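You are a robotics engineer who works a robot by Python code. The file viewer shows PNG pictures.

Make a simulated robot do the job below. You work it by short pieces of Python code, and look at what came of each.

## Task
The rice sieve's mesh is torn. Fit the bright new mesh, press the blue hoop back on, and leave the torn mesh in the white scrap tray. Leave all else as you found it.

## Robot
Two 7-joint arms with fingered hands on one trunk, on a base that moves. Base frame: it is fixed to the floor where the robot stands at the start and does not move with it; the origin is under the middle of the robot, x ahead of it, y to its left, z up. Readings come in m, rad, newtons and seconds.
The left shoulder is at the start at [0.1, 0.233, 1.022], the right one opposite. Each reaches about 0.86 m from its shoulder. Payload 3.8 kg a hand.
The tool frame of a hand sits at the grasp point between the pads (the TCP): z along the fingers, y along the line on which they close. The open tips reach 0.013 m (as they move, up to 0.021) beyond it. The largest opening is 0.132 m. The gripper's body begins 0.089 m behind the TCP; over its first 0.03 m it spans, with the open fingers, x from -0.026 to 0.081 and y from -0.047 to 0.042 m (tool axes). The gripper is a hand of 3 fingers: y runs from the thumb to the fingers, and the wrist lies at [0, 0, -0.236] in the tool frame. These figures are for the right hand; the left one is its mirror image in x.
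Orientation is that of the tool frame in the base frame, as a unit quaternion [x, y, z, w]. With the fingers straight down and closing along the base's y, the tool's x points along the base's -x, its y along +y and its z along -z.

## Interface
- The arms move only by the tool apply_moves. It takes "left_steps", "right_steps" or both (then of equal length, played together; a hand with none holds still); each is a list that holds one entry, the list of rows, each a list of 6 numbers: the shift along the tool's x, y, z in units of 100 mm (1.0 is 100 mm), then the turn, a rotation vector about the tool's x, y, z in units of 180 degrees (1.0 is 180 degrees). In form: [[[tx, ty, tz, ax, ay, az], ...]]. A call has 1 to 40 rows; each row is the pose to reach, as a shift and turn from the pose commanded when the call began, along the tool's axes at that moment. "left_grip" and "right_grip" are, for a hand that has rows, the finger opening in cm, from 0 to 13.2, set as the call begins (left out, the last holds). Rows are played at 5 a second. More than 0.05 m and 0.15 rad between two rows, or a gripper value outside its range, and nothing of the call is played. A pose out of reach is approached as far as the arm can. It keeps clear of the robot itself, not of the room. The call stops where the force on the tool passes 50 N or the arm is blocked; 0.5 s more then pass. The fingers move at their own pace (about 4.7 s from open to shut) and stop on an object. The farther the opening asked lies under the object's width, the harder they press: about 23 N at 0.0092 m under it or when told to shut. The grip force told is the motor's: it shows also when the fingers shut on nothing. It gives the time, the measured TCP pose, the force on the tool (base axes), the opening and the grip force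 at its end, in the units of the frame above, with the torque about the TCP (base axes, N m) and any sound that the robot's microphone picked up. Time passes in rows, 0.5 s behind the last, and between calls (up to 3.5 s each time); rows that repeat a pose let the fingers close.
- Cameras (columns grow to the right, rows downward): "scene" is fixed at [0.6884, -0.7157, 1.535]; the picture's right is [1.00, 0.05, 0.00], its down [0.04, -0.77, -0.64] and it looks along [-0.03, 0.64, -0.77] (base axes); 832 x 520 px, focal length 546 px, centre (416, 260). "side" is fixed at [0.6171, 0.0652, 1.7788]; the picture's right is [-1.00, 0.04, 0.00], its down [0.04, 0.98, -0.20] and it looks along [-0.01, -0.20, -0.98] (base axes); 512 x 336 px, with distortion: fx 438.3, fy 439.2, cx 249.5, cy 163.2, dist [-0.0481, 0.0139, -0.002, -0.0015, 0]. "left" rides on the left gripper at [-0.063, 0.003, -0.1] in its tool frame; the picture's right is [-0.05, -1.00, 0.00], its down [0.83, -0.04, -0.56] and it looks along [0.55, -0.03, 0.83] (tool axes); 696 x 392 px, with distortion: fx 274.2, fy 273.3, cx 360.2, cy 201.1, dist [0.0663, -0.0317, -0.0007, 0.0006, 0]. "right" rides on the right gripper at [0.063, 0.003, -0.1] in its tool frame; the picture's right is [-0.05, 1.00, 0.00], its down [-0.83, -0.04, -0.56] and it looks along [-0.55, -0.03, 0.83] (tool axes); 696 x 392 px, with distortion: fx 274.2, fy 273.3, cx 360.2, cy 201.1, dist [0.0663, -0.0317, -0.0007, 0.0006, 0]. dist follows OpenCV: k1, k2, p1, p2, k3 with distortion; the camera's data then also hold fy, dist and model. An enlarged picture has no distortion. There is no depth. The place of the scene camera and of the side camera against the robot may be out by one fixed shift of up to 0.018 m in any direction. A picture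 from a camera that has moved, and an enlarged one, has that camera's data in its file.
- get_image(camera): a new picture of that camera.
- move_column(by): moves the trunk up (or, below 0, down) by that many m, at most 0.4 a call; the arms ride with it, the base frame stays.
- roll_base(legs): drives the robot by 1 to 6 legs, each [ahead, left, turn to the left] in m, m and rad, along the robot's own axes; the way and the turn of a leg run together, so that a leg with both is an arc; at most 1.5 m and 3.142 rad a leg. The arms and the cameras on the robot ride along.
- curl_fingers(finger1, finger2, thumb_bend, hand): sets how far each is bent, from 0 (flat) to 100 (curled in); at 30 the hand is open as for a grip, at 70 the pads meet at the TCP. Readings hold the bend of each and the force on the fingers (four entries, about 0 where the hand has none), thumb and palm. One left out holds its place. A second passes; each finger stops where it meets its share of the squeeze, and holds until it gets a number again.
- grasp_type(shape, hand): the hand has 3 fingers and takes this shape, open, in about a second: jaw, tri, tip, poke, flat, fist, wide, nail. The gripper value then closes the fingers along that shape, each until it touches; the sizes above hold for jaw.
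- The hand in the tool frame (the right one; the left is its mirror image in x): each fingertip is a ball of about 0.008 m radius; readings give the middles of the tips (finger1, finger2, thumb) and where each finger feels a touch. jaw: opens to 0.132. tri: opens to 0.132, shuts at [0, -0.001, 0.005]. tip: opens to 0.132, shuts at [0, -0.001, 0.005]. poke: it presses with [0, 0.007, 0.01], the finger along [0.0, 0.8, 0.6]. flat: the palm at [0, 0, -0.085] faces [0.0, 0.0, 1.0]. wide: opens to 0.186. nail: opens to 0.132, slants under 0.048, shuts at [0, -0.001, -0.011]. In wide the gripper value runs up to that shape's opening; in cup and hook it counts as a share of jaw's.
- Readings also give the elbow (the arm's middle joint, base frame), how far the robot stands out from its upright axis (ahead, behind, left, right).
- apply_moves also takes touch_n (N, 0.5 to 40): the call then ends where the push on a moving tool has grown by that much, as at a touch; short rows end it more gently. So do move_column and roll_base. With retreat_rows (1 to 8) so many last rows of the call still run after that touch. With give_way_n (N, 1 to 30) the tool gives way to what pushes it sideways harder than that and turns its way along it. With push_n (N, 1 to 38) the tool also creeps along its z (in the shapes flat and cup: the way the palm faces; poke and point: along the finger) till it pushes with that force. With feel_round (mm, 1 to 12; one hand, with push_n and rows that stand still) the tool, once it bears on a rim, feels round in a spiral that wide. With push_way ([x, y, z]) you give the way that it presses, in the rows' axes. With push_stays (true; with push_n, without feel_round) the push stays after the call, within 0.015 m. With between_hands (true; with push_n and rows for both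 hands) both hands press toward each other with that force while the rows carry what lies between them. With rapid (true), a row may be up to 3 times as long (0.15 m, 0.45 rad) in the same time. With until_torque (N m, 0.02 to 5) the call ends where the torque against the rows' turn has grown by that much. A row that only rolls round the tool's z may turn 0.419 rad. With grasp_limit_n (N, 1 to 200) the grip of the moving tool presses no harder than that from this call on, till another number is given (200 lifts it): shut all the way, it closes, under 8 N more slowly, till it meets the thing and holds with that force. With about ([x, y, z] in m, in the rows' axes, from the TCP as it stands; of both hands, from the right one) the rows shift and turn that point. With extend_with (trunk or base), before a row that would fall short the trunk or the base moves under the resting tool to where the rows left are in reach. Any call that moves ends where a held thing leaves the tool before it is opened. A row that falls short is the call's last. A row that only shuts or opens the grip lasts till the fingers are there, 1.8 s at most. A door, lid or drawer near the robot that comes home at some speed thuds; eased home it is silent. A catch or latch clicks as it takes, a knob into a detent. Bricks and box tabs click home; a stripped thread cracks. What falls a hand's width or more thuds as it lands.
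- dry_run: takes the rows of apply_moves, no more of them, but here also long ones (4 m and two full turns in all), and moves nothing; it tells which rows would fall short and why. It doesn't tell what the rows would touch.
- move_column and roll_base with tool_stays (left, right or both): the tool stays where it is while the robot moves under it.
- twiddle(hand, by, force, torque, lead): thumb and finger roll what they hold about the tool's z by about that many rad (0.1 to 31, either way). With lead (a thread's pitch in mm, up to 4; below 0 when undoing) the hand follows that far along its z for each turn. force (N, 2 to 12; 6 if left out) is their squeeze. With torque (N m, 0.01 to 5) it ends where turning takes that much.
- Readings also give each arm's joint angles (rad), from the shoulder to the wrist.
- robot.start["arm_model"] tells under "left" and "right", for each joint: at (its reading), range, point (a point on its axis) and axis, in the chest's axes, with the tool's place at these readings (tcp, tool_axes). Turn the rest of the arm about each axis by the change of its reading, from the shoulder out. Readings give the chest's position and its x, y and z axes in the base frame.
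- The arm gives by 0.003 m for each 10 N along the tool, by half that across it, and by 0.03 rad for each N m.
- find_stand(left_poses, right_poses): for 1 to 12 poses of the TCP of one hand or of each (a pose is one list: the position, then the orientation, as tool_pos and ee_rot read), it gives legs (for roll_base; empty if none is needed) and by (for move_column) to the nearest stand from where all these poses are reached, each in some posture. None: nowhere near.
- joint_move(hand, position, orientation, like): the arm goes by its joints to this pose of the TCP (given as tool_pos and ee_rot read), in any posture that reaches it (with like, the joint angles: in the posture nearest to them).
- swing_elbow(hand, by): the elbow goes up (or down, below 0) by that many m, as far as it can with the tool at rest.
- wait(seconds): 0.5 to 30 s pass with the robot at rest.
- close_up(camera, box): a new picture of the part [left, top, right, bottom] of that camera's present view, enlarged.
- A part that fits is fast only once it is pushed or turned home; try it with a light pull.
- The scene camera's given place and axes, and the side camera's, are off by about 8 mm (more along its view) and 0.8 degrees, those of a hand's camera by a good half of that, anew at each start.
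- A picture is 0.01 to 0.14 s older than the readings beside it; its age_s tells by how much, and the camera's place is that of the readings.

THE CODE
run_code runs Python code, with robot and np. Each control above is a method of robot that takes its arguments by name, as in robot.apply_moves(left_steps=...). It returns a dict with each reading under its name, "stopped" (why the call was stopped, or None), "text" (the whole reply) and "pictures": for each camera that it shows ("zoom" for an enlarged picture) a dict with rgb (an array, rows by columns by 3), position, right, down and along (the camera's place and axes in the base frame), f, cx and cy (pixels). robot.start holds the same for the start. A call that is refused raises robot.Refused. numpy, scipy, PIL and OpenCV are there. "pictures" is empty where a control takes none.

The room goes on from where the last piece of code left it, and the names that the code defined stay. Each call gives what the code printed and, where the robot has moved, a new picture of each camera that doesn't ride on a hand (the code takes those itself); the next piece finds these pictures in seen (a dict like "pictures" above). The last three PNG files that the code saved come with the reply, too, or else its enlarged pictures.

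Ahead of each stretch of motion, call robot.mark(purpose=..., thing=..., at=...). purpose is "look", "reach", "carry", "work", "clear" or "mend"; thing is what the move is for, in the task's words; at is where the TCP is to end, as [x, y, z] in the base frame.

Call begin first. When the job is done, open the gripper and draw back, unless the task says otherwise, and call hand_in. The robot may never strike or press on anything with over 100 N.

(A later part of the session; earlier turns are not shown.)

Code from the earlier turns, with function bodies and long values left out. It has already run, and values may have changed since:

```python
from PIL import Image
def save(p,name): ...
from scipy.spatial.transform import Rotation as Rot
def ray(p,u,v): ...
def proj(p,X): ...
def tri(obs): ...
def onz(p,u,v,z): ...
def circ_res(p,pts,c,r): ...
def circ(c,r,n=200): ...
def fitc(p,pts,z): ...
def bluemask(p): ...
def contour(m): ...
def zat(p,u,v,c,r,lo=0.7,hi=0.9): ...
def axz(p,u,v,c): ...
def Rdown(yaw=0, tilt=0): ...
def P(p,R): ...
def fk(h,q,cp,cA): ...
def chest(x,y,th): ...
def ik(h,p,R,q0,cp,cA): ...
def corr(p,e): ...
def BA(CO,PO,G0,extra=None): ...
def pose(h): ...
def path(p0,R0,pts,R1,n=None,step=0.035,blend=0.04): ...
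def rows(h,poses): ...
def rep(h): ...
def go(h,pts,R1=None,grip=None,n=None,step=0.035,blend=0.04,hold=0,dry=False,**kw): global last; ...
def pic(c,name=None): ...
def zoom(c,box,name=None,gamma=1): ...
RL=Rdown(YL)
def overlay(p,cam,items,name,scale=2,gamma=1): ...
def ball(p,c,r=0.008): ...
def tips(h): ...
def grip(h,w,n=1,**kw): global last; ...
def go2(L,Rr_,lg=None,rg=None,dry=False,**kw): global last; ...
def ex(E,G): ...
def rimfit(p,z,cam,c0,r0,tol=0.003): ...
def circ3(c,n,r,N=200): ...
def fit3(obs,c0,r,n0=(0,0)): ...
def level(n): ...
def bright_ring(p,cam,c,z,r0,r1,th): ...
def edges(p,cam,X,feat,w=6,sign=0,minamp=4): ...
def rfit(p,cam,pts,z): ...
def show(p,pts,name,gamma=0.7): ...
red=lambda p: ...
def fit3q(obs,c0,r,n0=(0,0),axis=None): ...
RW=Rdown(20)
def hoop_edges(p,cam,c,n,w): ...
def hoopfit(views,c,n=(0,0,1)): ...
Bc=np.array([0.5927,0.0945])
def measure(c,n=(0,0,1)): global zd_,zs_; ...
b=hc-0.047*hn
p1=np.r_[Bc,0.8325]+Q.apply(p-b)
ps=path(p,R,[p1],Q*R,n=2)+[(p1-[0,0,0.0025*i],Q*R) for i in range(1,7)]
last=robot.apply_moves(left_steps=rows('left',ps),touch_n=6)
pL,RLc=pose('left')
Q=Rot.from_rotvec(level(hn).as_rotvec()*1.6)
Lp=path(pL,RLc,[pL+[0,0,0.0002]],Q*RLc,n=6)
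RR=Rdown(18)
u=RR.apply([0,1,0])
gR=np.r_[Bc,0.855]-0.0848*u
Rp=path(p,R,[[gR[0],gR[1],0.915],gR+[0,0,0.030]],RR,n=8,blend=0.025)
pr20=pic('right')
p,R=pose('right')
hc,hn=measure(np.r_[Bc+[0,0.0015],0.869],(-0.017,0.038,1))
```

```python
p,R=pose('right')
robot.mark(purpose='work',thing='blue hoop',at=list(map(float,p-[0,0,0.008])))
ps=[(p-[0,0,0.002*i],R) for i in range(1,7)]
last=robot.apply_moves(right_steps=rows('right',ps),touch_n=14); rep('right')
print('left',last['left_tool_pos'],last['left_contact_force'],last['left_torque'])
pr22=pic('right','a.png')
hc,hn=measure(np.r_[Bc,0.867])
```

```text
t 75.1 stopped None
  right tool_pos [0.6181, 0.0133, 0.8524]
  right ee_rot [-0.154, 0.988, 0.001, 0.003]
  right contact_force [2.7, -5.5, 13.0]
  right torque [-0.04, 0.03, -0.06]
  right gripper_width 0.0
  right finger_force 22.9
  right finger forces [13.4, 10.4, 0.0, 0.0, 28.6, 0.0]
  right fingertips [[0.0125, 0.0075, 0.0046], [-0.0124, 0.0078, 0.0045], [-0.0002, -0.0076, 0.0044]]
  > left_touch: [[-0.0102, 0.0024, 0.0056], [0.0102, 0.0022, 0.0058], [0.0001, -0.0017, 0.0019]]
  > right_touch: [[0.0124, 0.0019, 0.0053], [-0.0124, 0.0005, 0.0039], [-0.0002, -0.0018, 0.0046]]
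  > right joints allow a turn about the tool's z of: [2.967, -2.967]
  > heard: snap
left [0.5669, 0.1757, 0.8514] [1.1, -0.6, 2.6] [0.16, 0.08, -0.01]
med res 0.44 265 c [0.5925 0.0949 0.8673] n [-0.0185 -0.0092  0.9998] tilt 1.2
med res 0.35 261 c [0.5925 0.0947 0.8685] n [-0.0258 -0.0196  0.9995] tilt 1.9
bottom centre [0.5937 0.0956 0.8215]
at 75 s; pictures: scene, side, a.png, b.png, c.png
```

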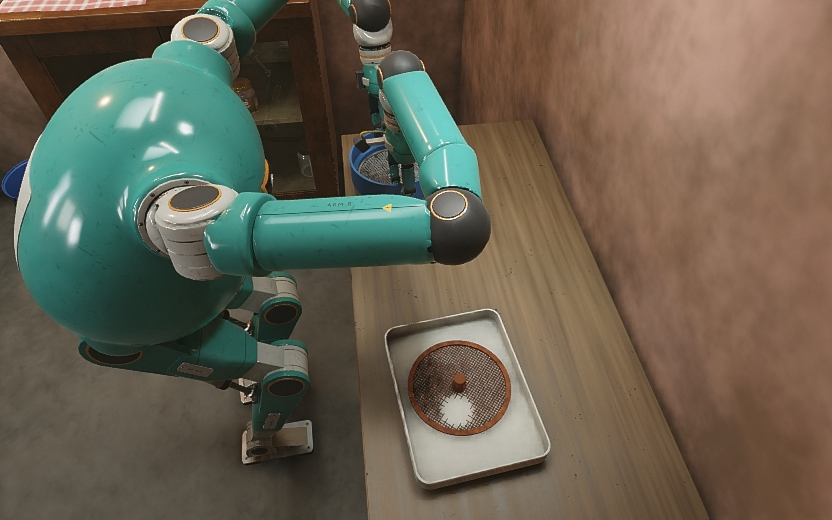

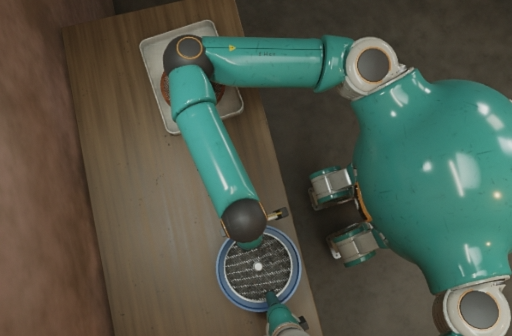

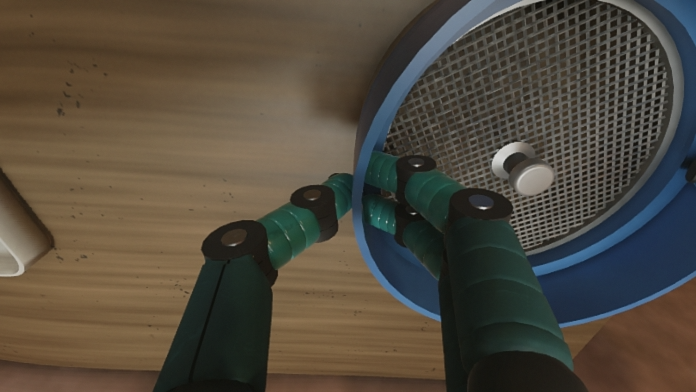

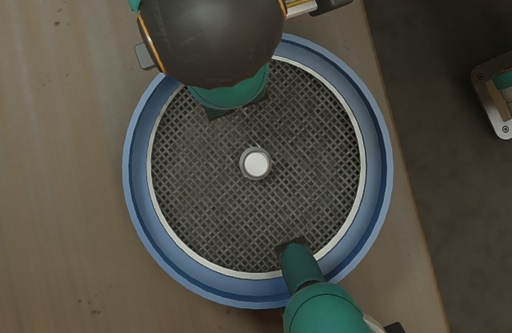

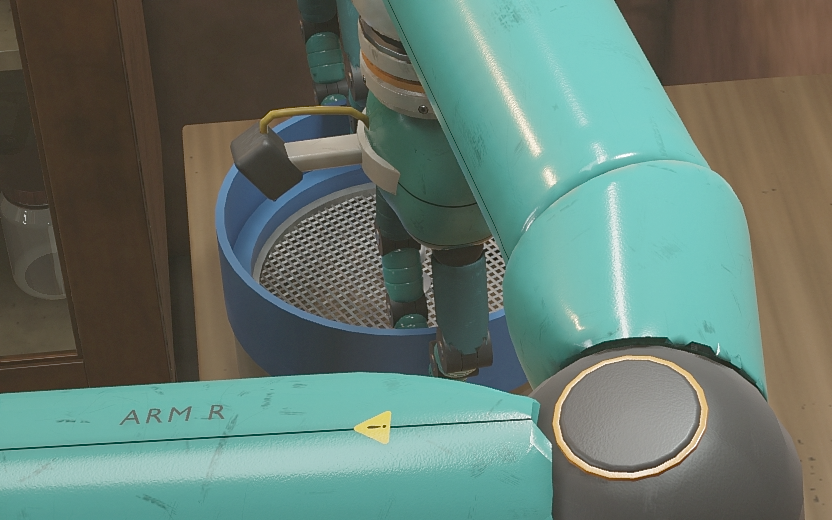

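```python
p,R=pose('right')
ps=[(p+[0,0,z],R) for z in (0.002,0.004,0.005)]+path(p+[0,0,0.005],R,[p+[0,0,0.07],[0.70,-0.11,0.95]],RW,n=11,blend=0.03)
robot.mark(purpose='clear',thing='blue hoop',at=[0.70,-0.11,0.95])
last=robot.apply_moves(right_steps=rows('right',ps),right_grip=5); rep('right')
print('left',last['left_tool_pos'],last['left_contact_force'],last['left_torque'])
hcS,hnS=measure(np.r_[Bc,0.866]); zsS=zs_
pS,R=pose('left')
robot.mark(purpose='work',thing='blue hoop',at=list(map(float,pS+[0,0,0.003])))
go('left',[pS+[0,0,0.0045]],R,n=3,hold=2)
hc,hn=measure(np.r_[Bc,0.867])
Image.fromarray(np.hstack([zsS['rgb'][60:490,190:560],zs_['rgb'][60:490,190:560]])).resize((1480,860)).save('a.png')
```

```text
t 78.2 stopped None
  right tool_pos [0.7007, -0.1088, 0.9457]
  right ee_rot [-0.175, 0.985, 0.002, -0.001]
  right contact_force [0.5, 0.0, -1.2]
  right torque [0.01, 0.01, 0.02]
  right gripper_width 0.05
  right finger_force 0.0
  right finger forces [0.0, 0.0, 0.0, 0.1, 0.0, 0.0]
  right fingertips [[0.0119, 0.0333, 0.004], [-0.0117, 0.0338, 0.0048], [0.0005, -0.0336, 0.0037]]
  > left_touch: [[-0.0092, 0.0037, 0.0062], [0.0104, 0.0018, 0.0064], [0.0, -0.0017, 0.0018]]
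  > right joints allow a turn about the tool's z of: [3.491, -2.618]
left [0.5669, 0.1758, 0.8513] [0.4, 0.8, 3.7] [0.12, 0.04, 0.01]
med res 0.25 368 c [0.5926 0.0945 0.8664] n [-0.0022 -0.0001  1.    ] tilt 0.1
med res 0.27 367 c [0.5926 0.0945 0.8664] n [-0.0021 -0.0001  1.    ] tilt 0.1
bottom centre [0.5927 0.0945 0.8194]
t 79.3 stopped None
  left tool_pos [0.5659, 0.1768, 0.8534]
  left ee_rot [-0.152, 0.98, -0.127, 0.027]
  left contact_force [0.0, -0.8, -4.3]
  left torque [0.13, 0.06, 0.03]
  left gripper_width 0.001
  left finger_force 23.4
  left finger forces [12.5, 10.7, 0.0, 0.0, 24.0, 0.0]
  left fingertips [[-0.0123, 0.0077, 0.005], [0.0122, 0.0069, 0.0054], [-0.0004, -0.0067, 0.0025]]
  > left_mean force: [0.0, -0.86, -4.54]
  > left_touch: [[-0.0105, 0.0037, 0.0056], [0.0102, 0.0023, 0.0065], [0.0009, -0.0019, 0.0023]]
  > right_mean force: [0.23, 0.26, -0.13]
  > left joints allow a turn about the tool's z of: [2.793, -3.316]
med res 0.24 369 c [0.5923 0.095  0.867 ] n [ 0.0011 -0.0078  1.    ] tilt 0.5
med res 0.27 370 c [0.5923 0.0949 0.867 ] n [ 0.0012 -0.0076  1.    ] tilt 0.4
bottom centre [0.5923 0.0953 0.82  ]
at 79 s; pictures: scene, side, b.png, c.png, a.png
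```

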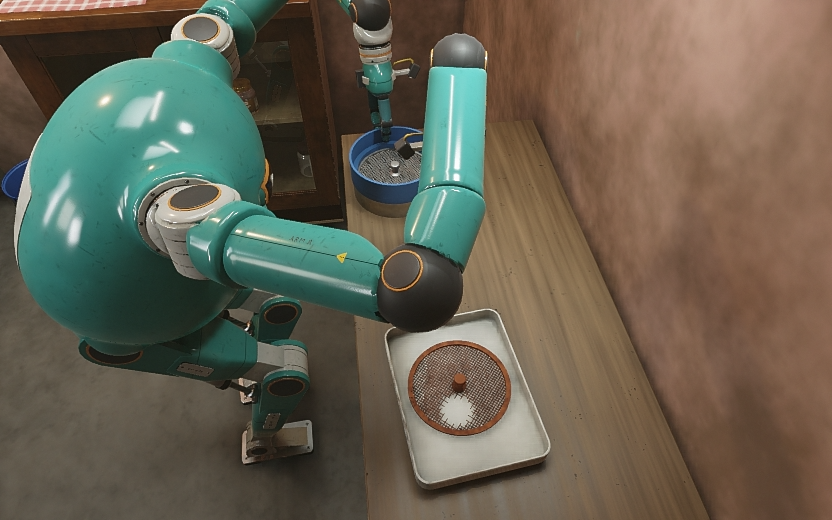

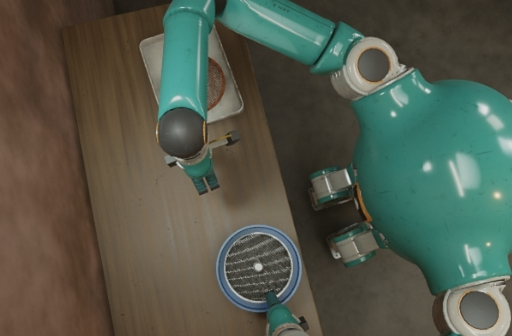

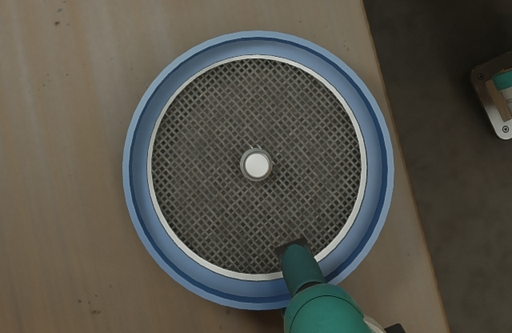

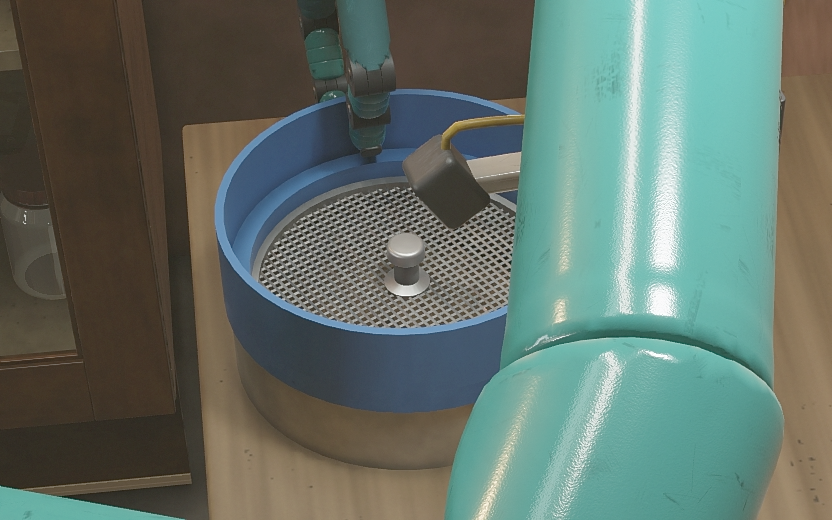

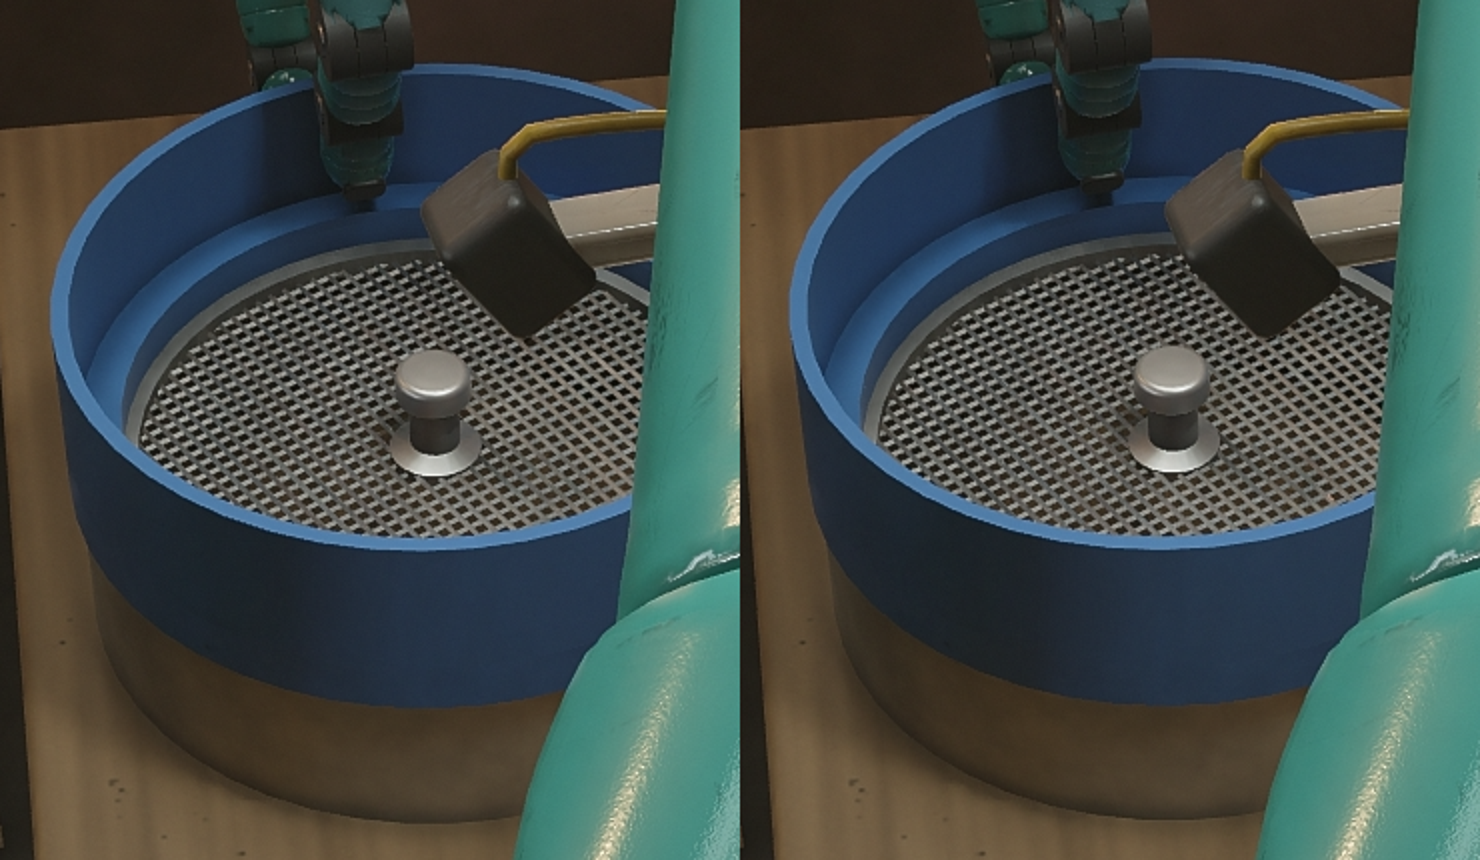

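```python
p,R=pose('left')
robot.mark(purpose='clear',thing='blue hoop',at=[0.57,0.30,0.97])
go('left',[p-[0,0,0.0033]],R,n=2)
p,R=pose('left')
ps=[(p,R),(p+[0,0,0.0003],R),(p+[0,0,0.001],R)]+path(p+[0,0,0.001],R,[p+[0,0.003,0.07],[0.57,0.30,0.97]],RL,n=11,blend=0.03)
last=robot.apply_moves(left_steps=rows('left',ps),left_grip=7); rep('left')
hc,hn=measure(np.r_[Bc,0.866])
e8=edges(zd_,'side',circ([0.5925,0.0949,0.822],0.0706),zd_['rgb'][...,0],sign=1,w=3,minamp=15); print('mesh',rfit(zd_,'side',e8,0.822))
zt3=zoom('scene',[370,295,570,500],'a.png')
```

```text
t 79.9 stopped None
  left tool_pos [0.5659, 0.1764, 0.8529]
  left ee_rot [-0.152, 0.98, -0.126, 0.028]
  left contact_force [-0.7, 4.0, 0.8]
  left torque [0.15, 0.06, -0.02]
  left gripper_width 0.001
  left finger_force 22.8
  left finger forces [13.6, 12.4, 0.0, 0.1, 22.7, 0.0]
  left fingertips [[-0.0123, 0.0077, 0.005], [0.0122, 0.0069, 0.0054], [-0.0004, -0.0067, 0.0025]]
  > left_touch: [[-0.0098, 0.0027, 0.0056], [0.0114, 0.0036, 0.0055], [-0.0002, -0.0016, 0.0021]]
  > left joints allow a turn about the tool's z of: [2.793, -3.316]
t 84.4 stopped None
  left tool_pos [0.5724, 0.2988, 0.9674]
  left ee_rot [-0.15, 0.989, 0.002, 0.001]
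  left contact_force [-0.4, 0.2, -0.6]
  left torque [0.01, 0.03, 0.02]
  left gripper_width 0.0695
  left finger_force 0.0
  left finger forces [0.0, 0.0, 0.1, 0.1, 0.0, 0.0]
  left fingertips [[-0.0121, 0.0428, 0.0053], [0.0123, 0.0429, 0.005], [-0.0007, -0.0443, 0.004]]
  > left joints allow a turn about the tool's z of: [2.443, -3.491]
med res 0.35 405 c [0.5921 0.0959 0.8662] n [-0.0022 -0.0002  1.    ] tilt 0.1
med res 0.33 406 c [0.5921 0.0959 0.8662] n [-0.0019 -0.0003  1.    ] tilt 0.1
bottom centre [0.5922 0.0959 0.8192]
mesh (array([0.5923, 0.0955, 0.0706]), 0.06, 200)
at 84 s; pictures: scene, side, b.png, c.png, a.png
```

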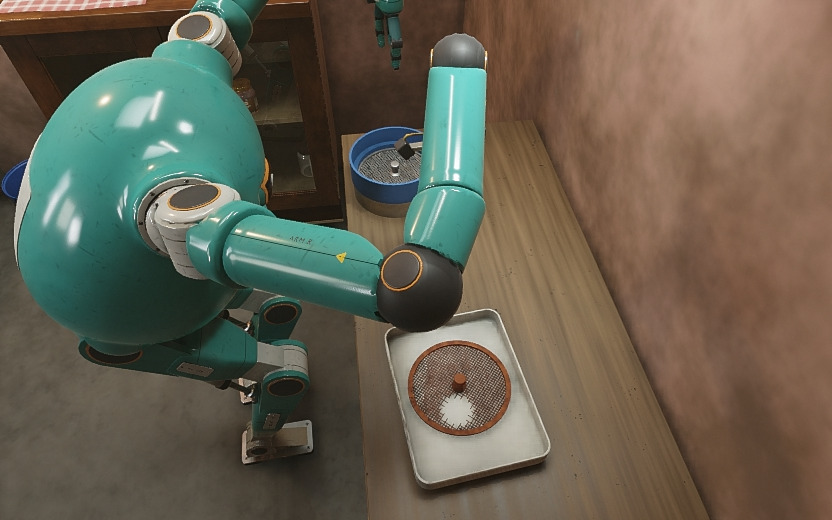

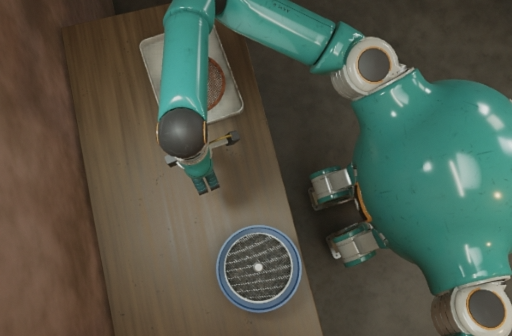

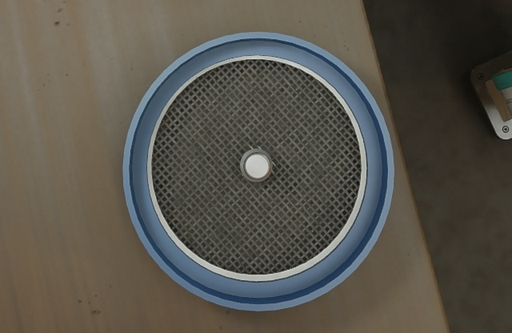

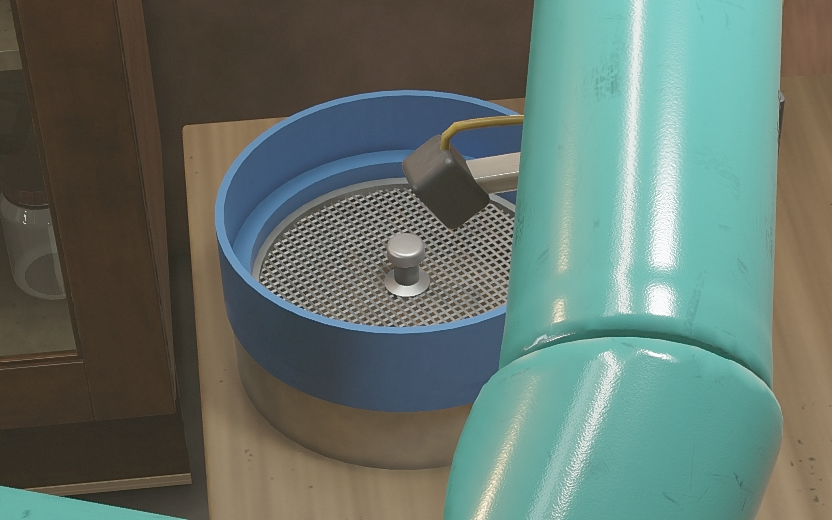

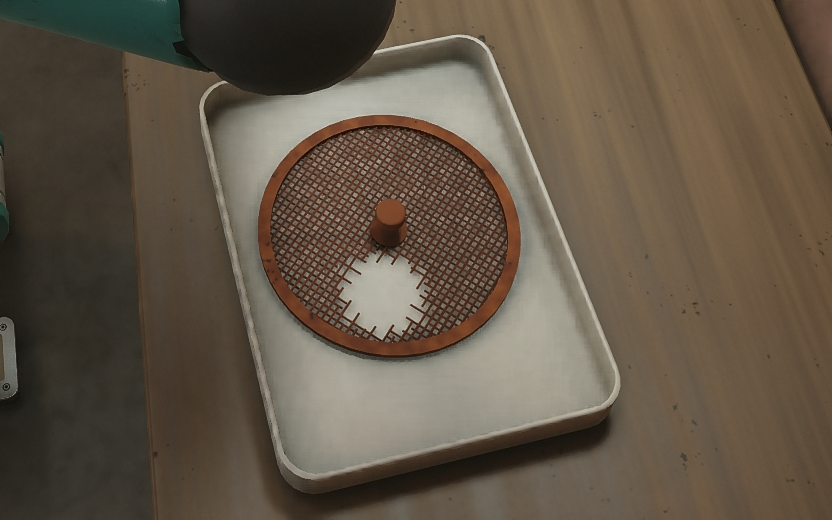

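Request:
hand_in()

```text
Handed in.
```

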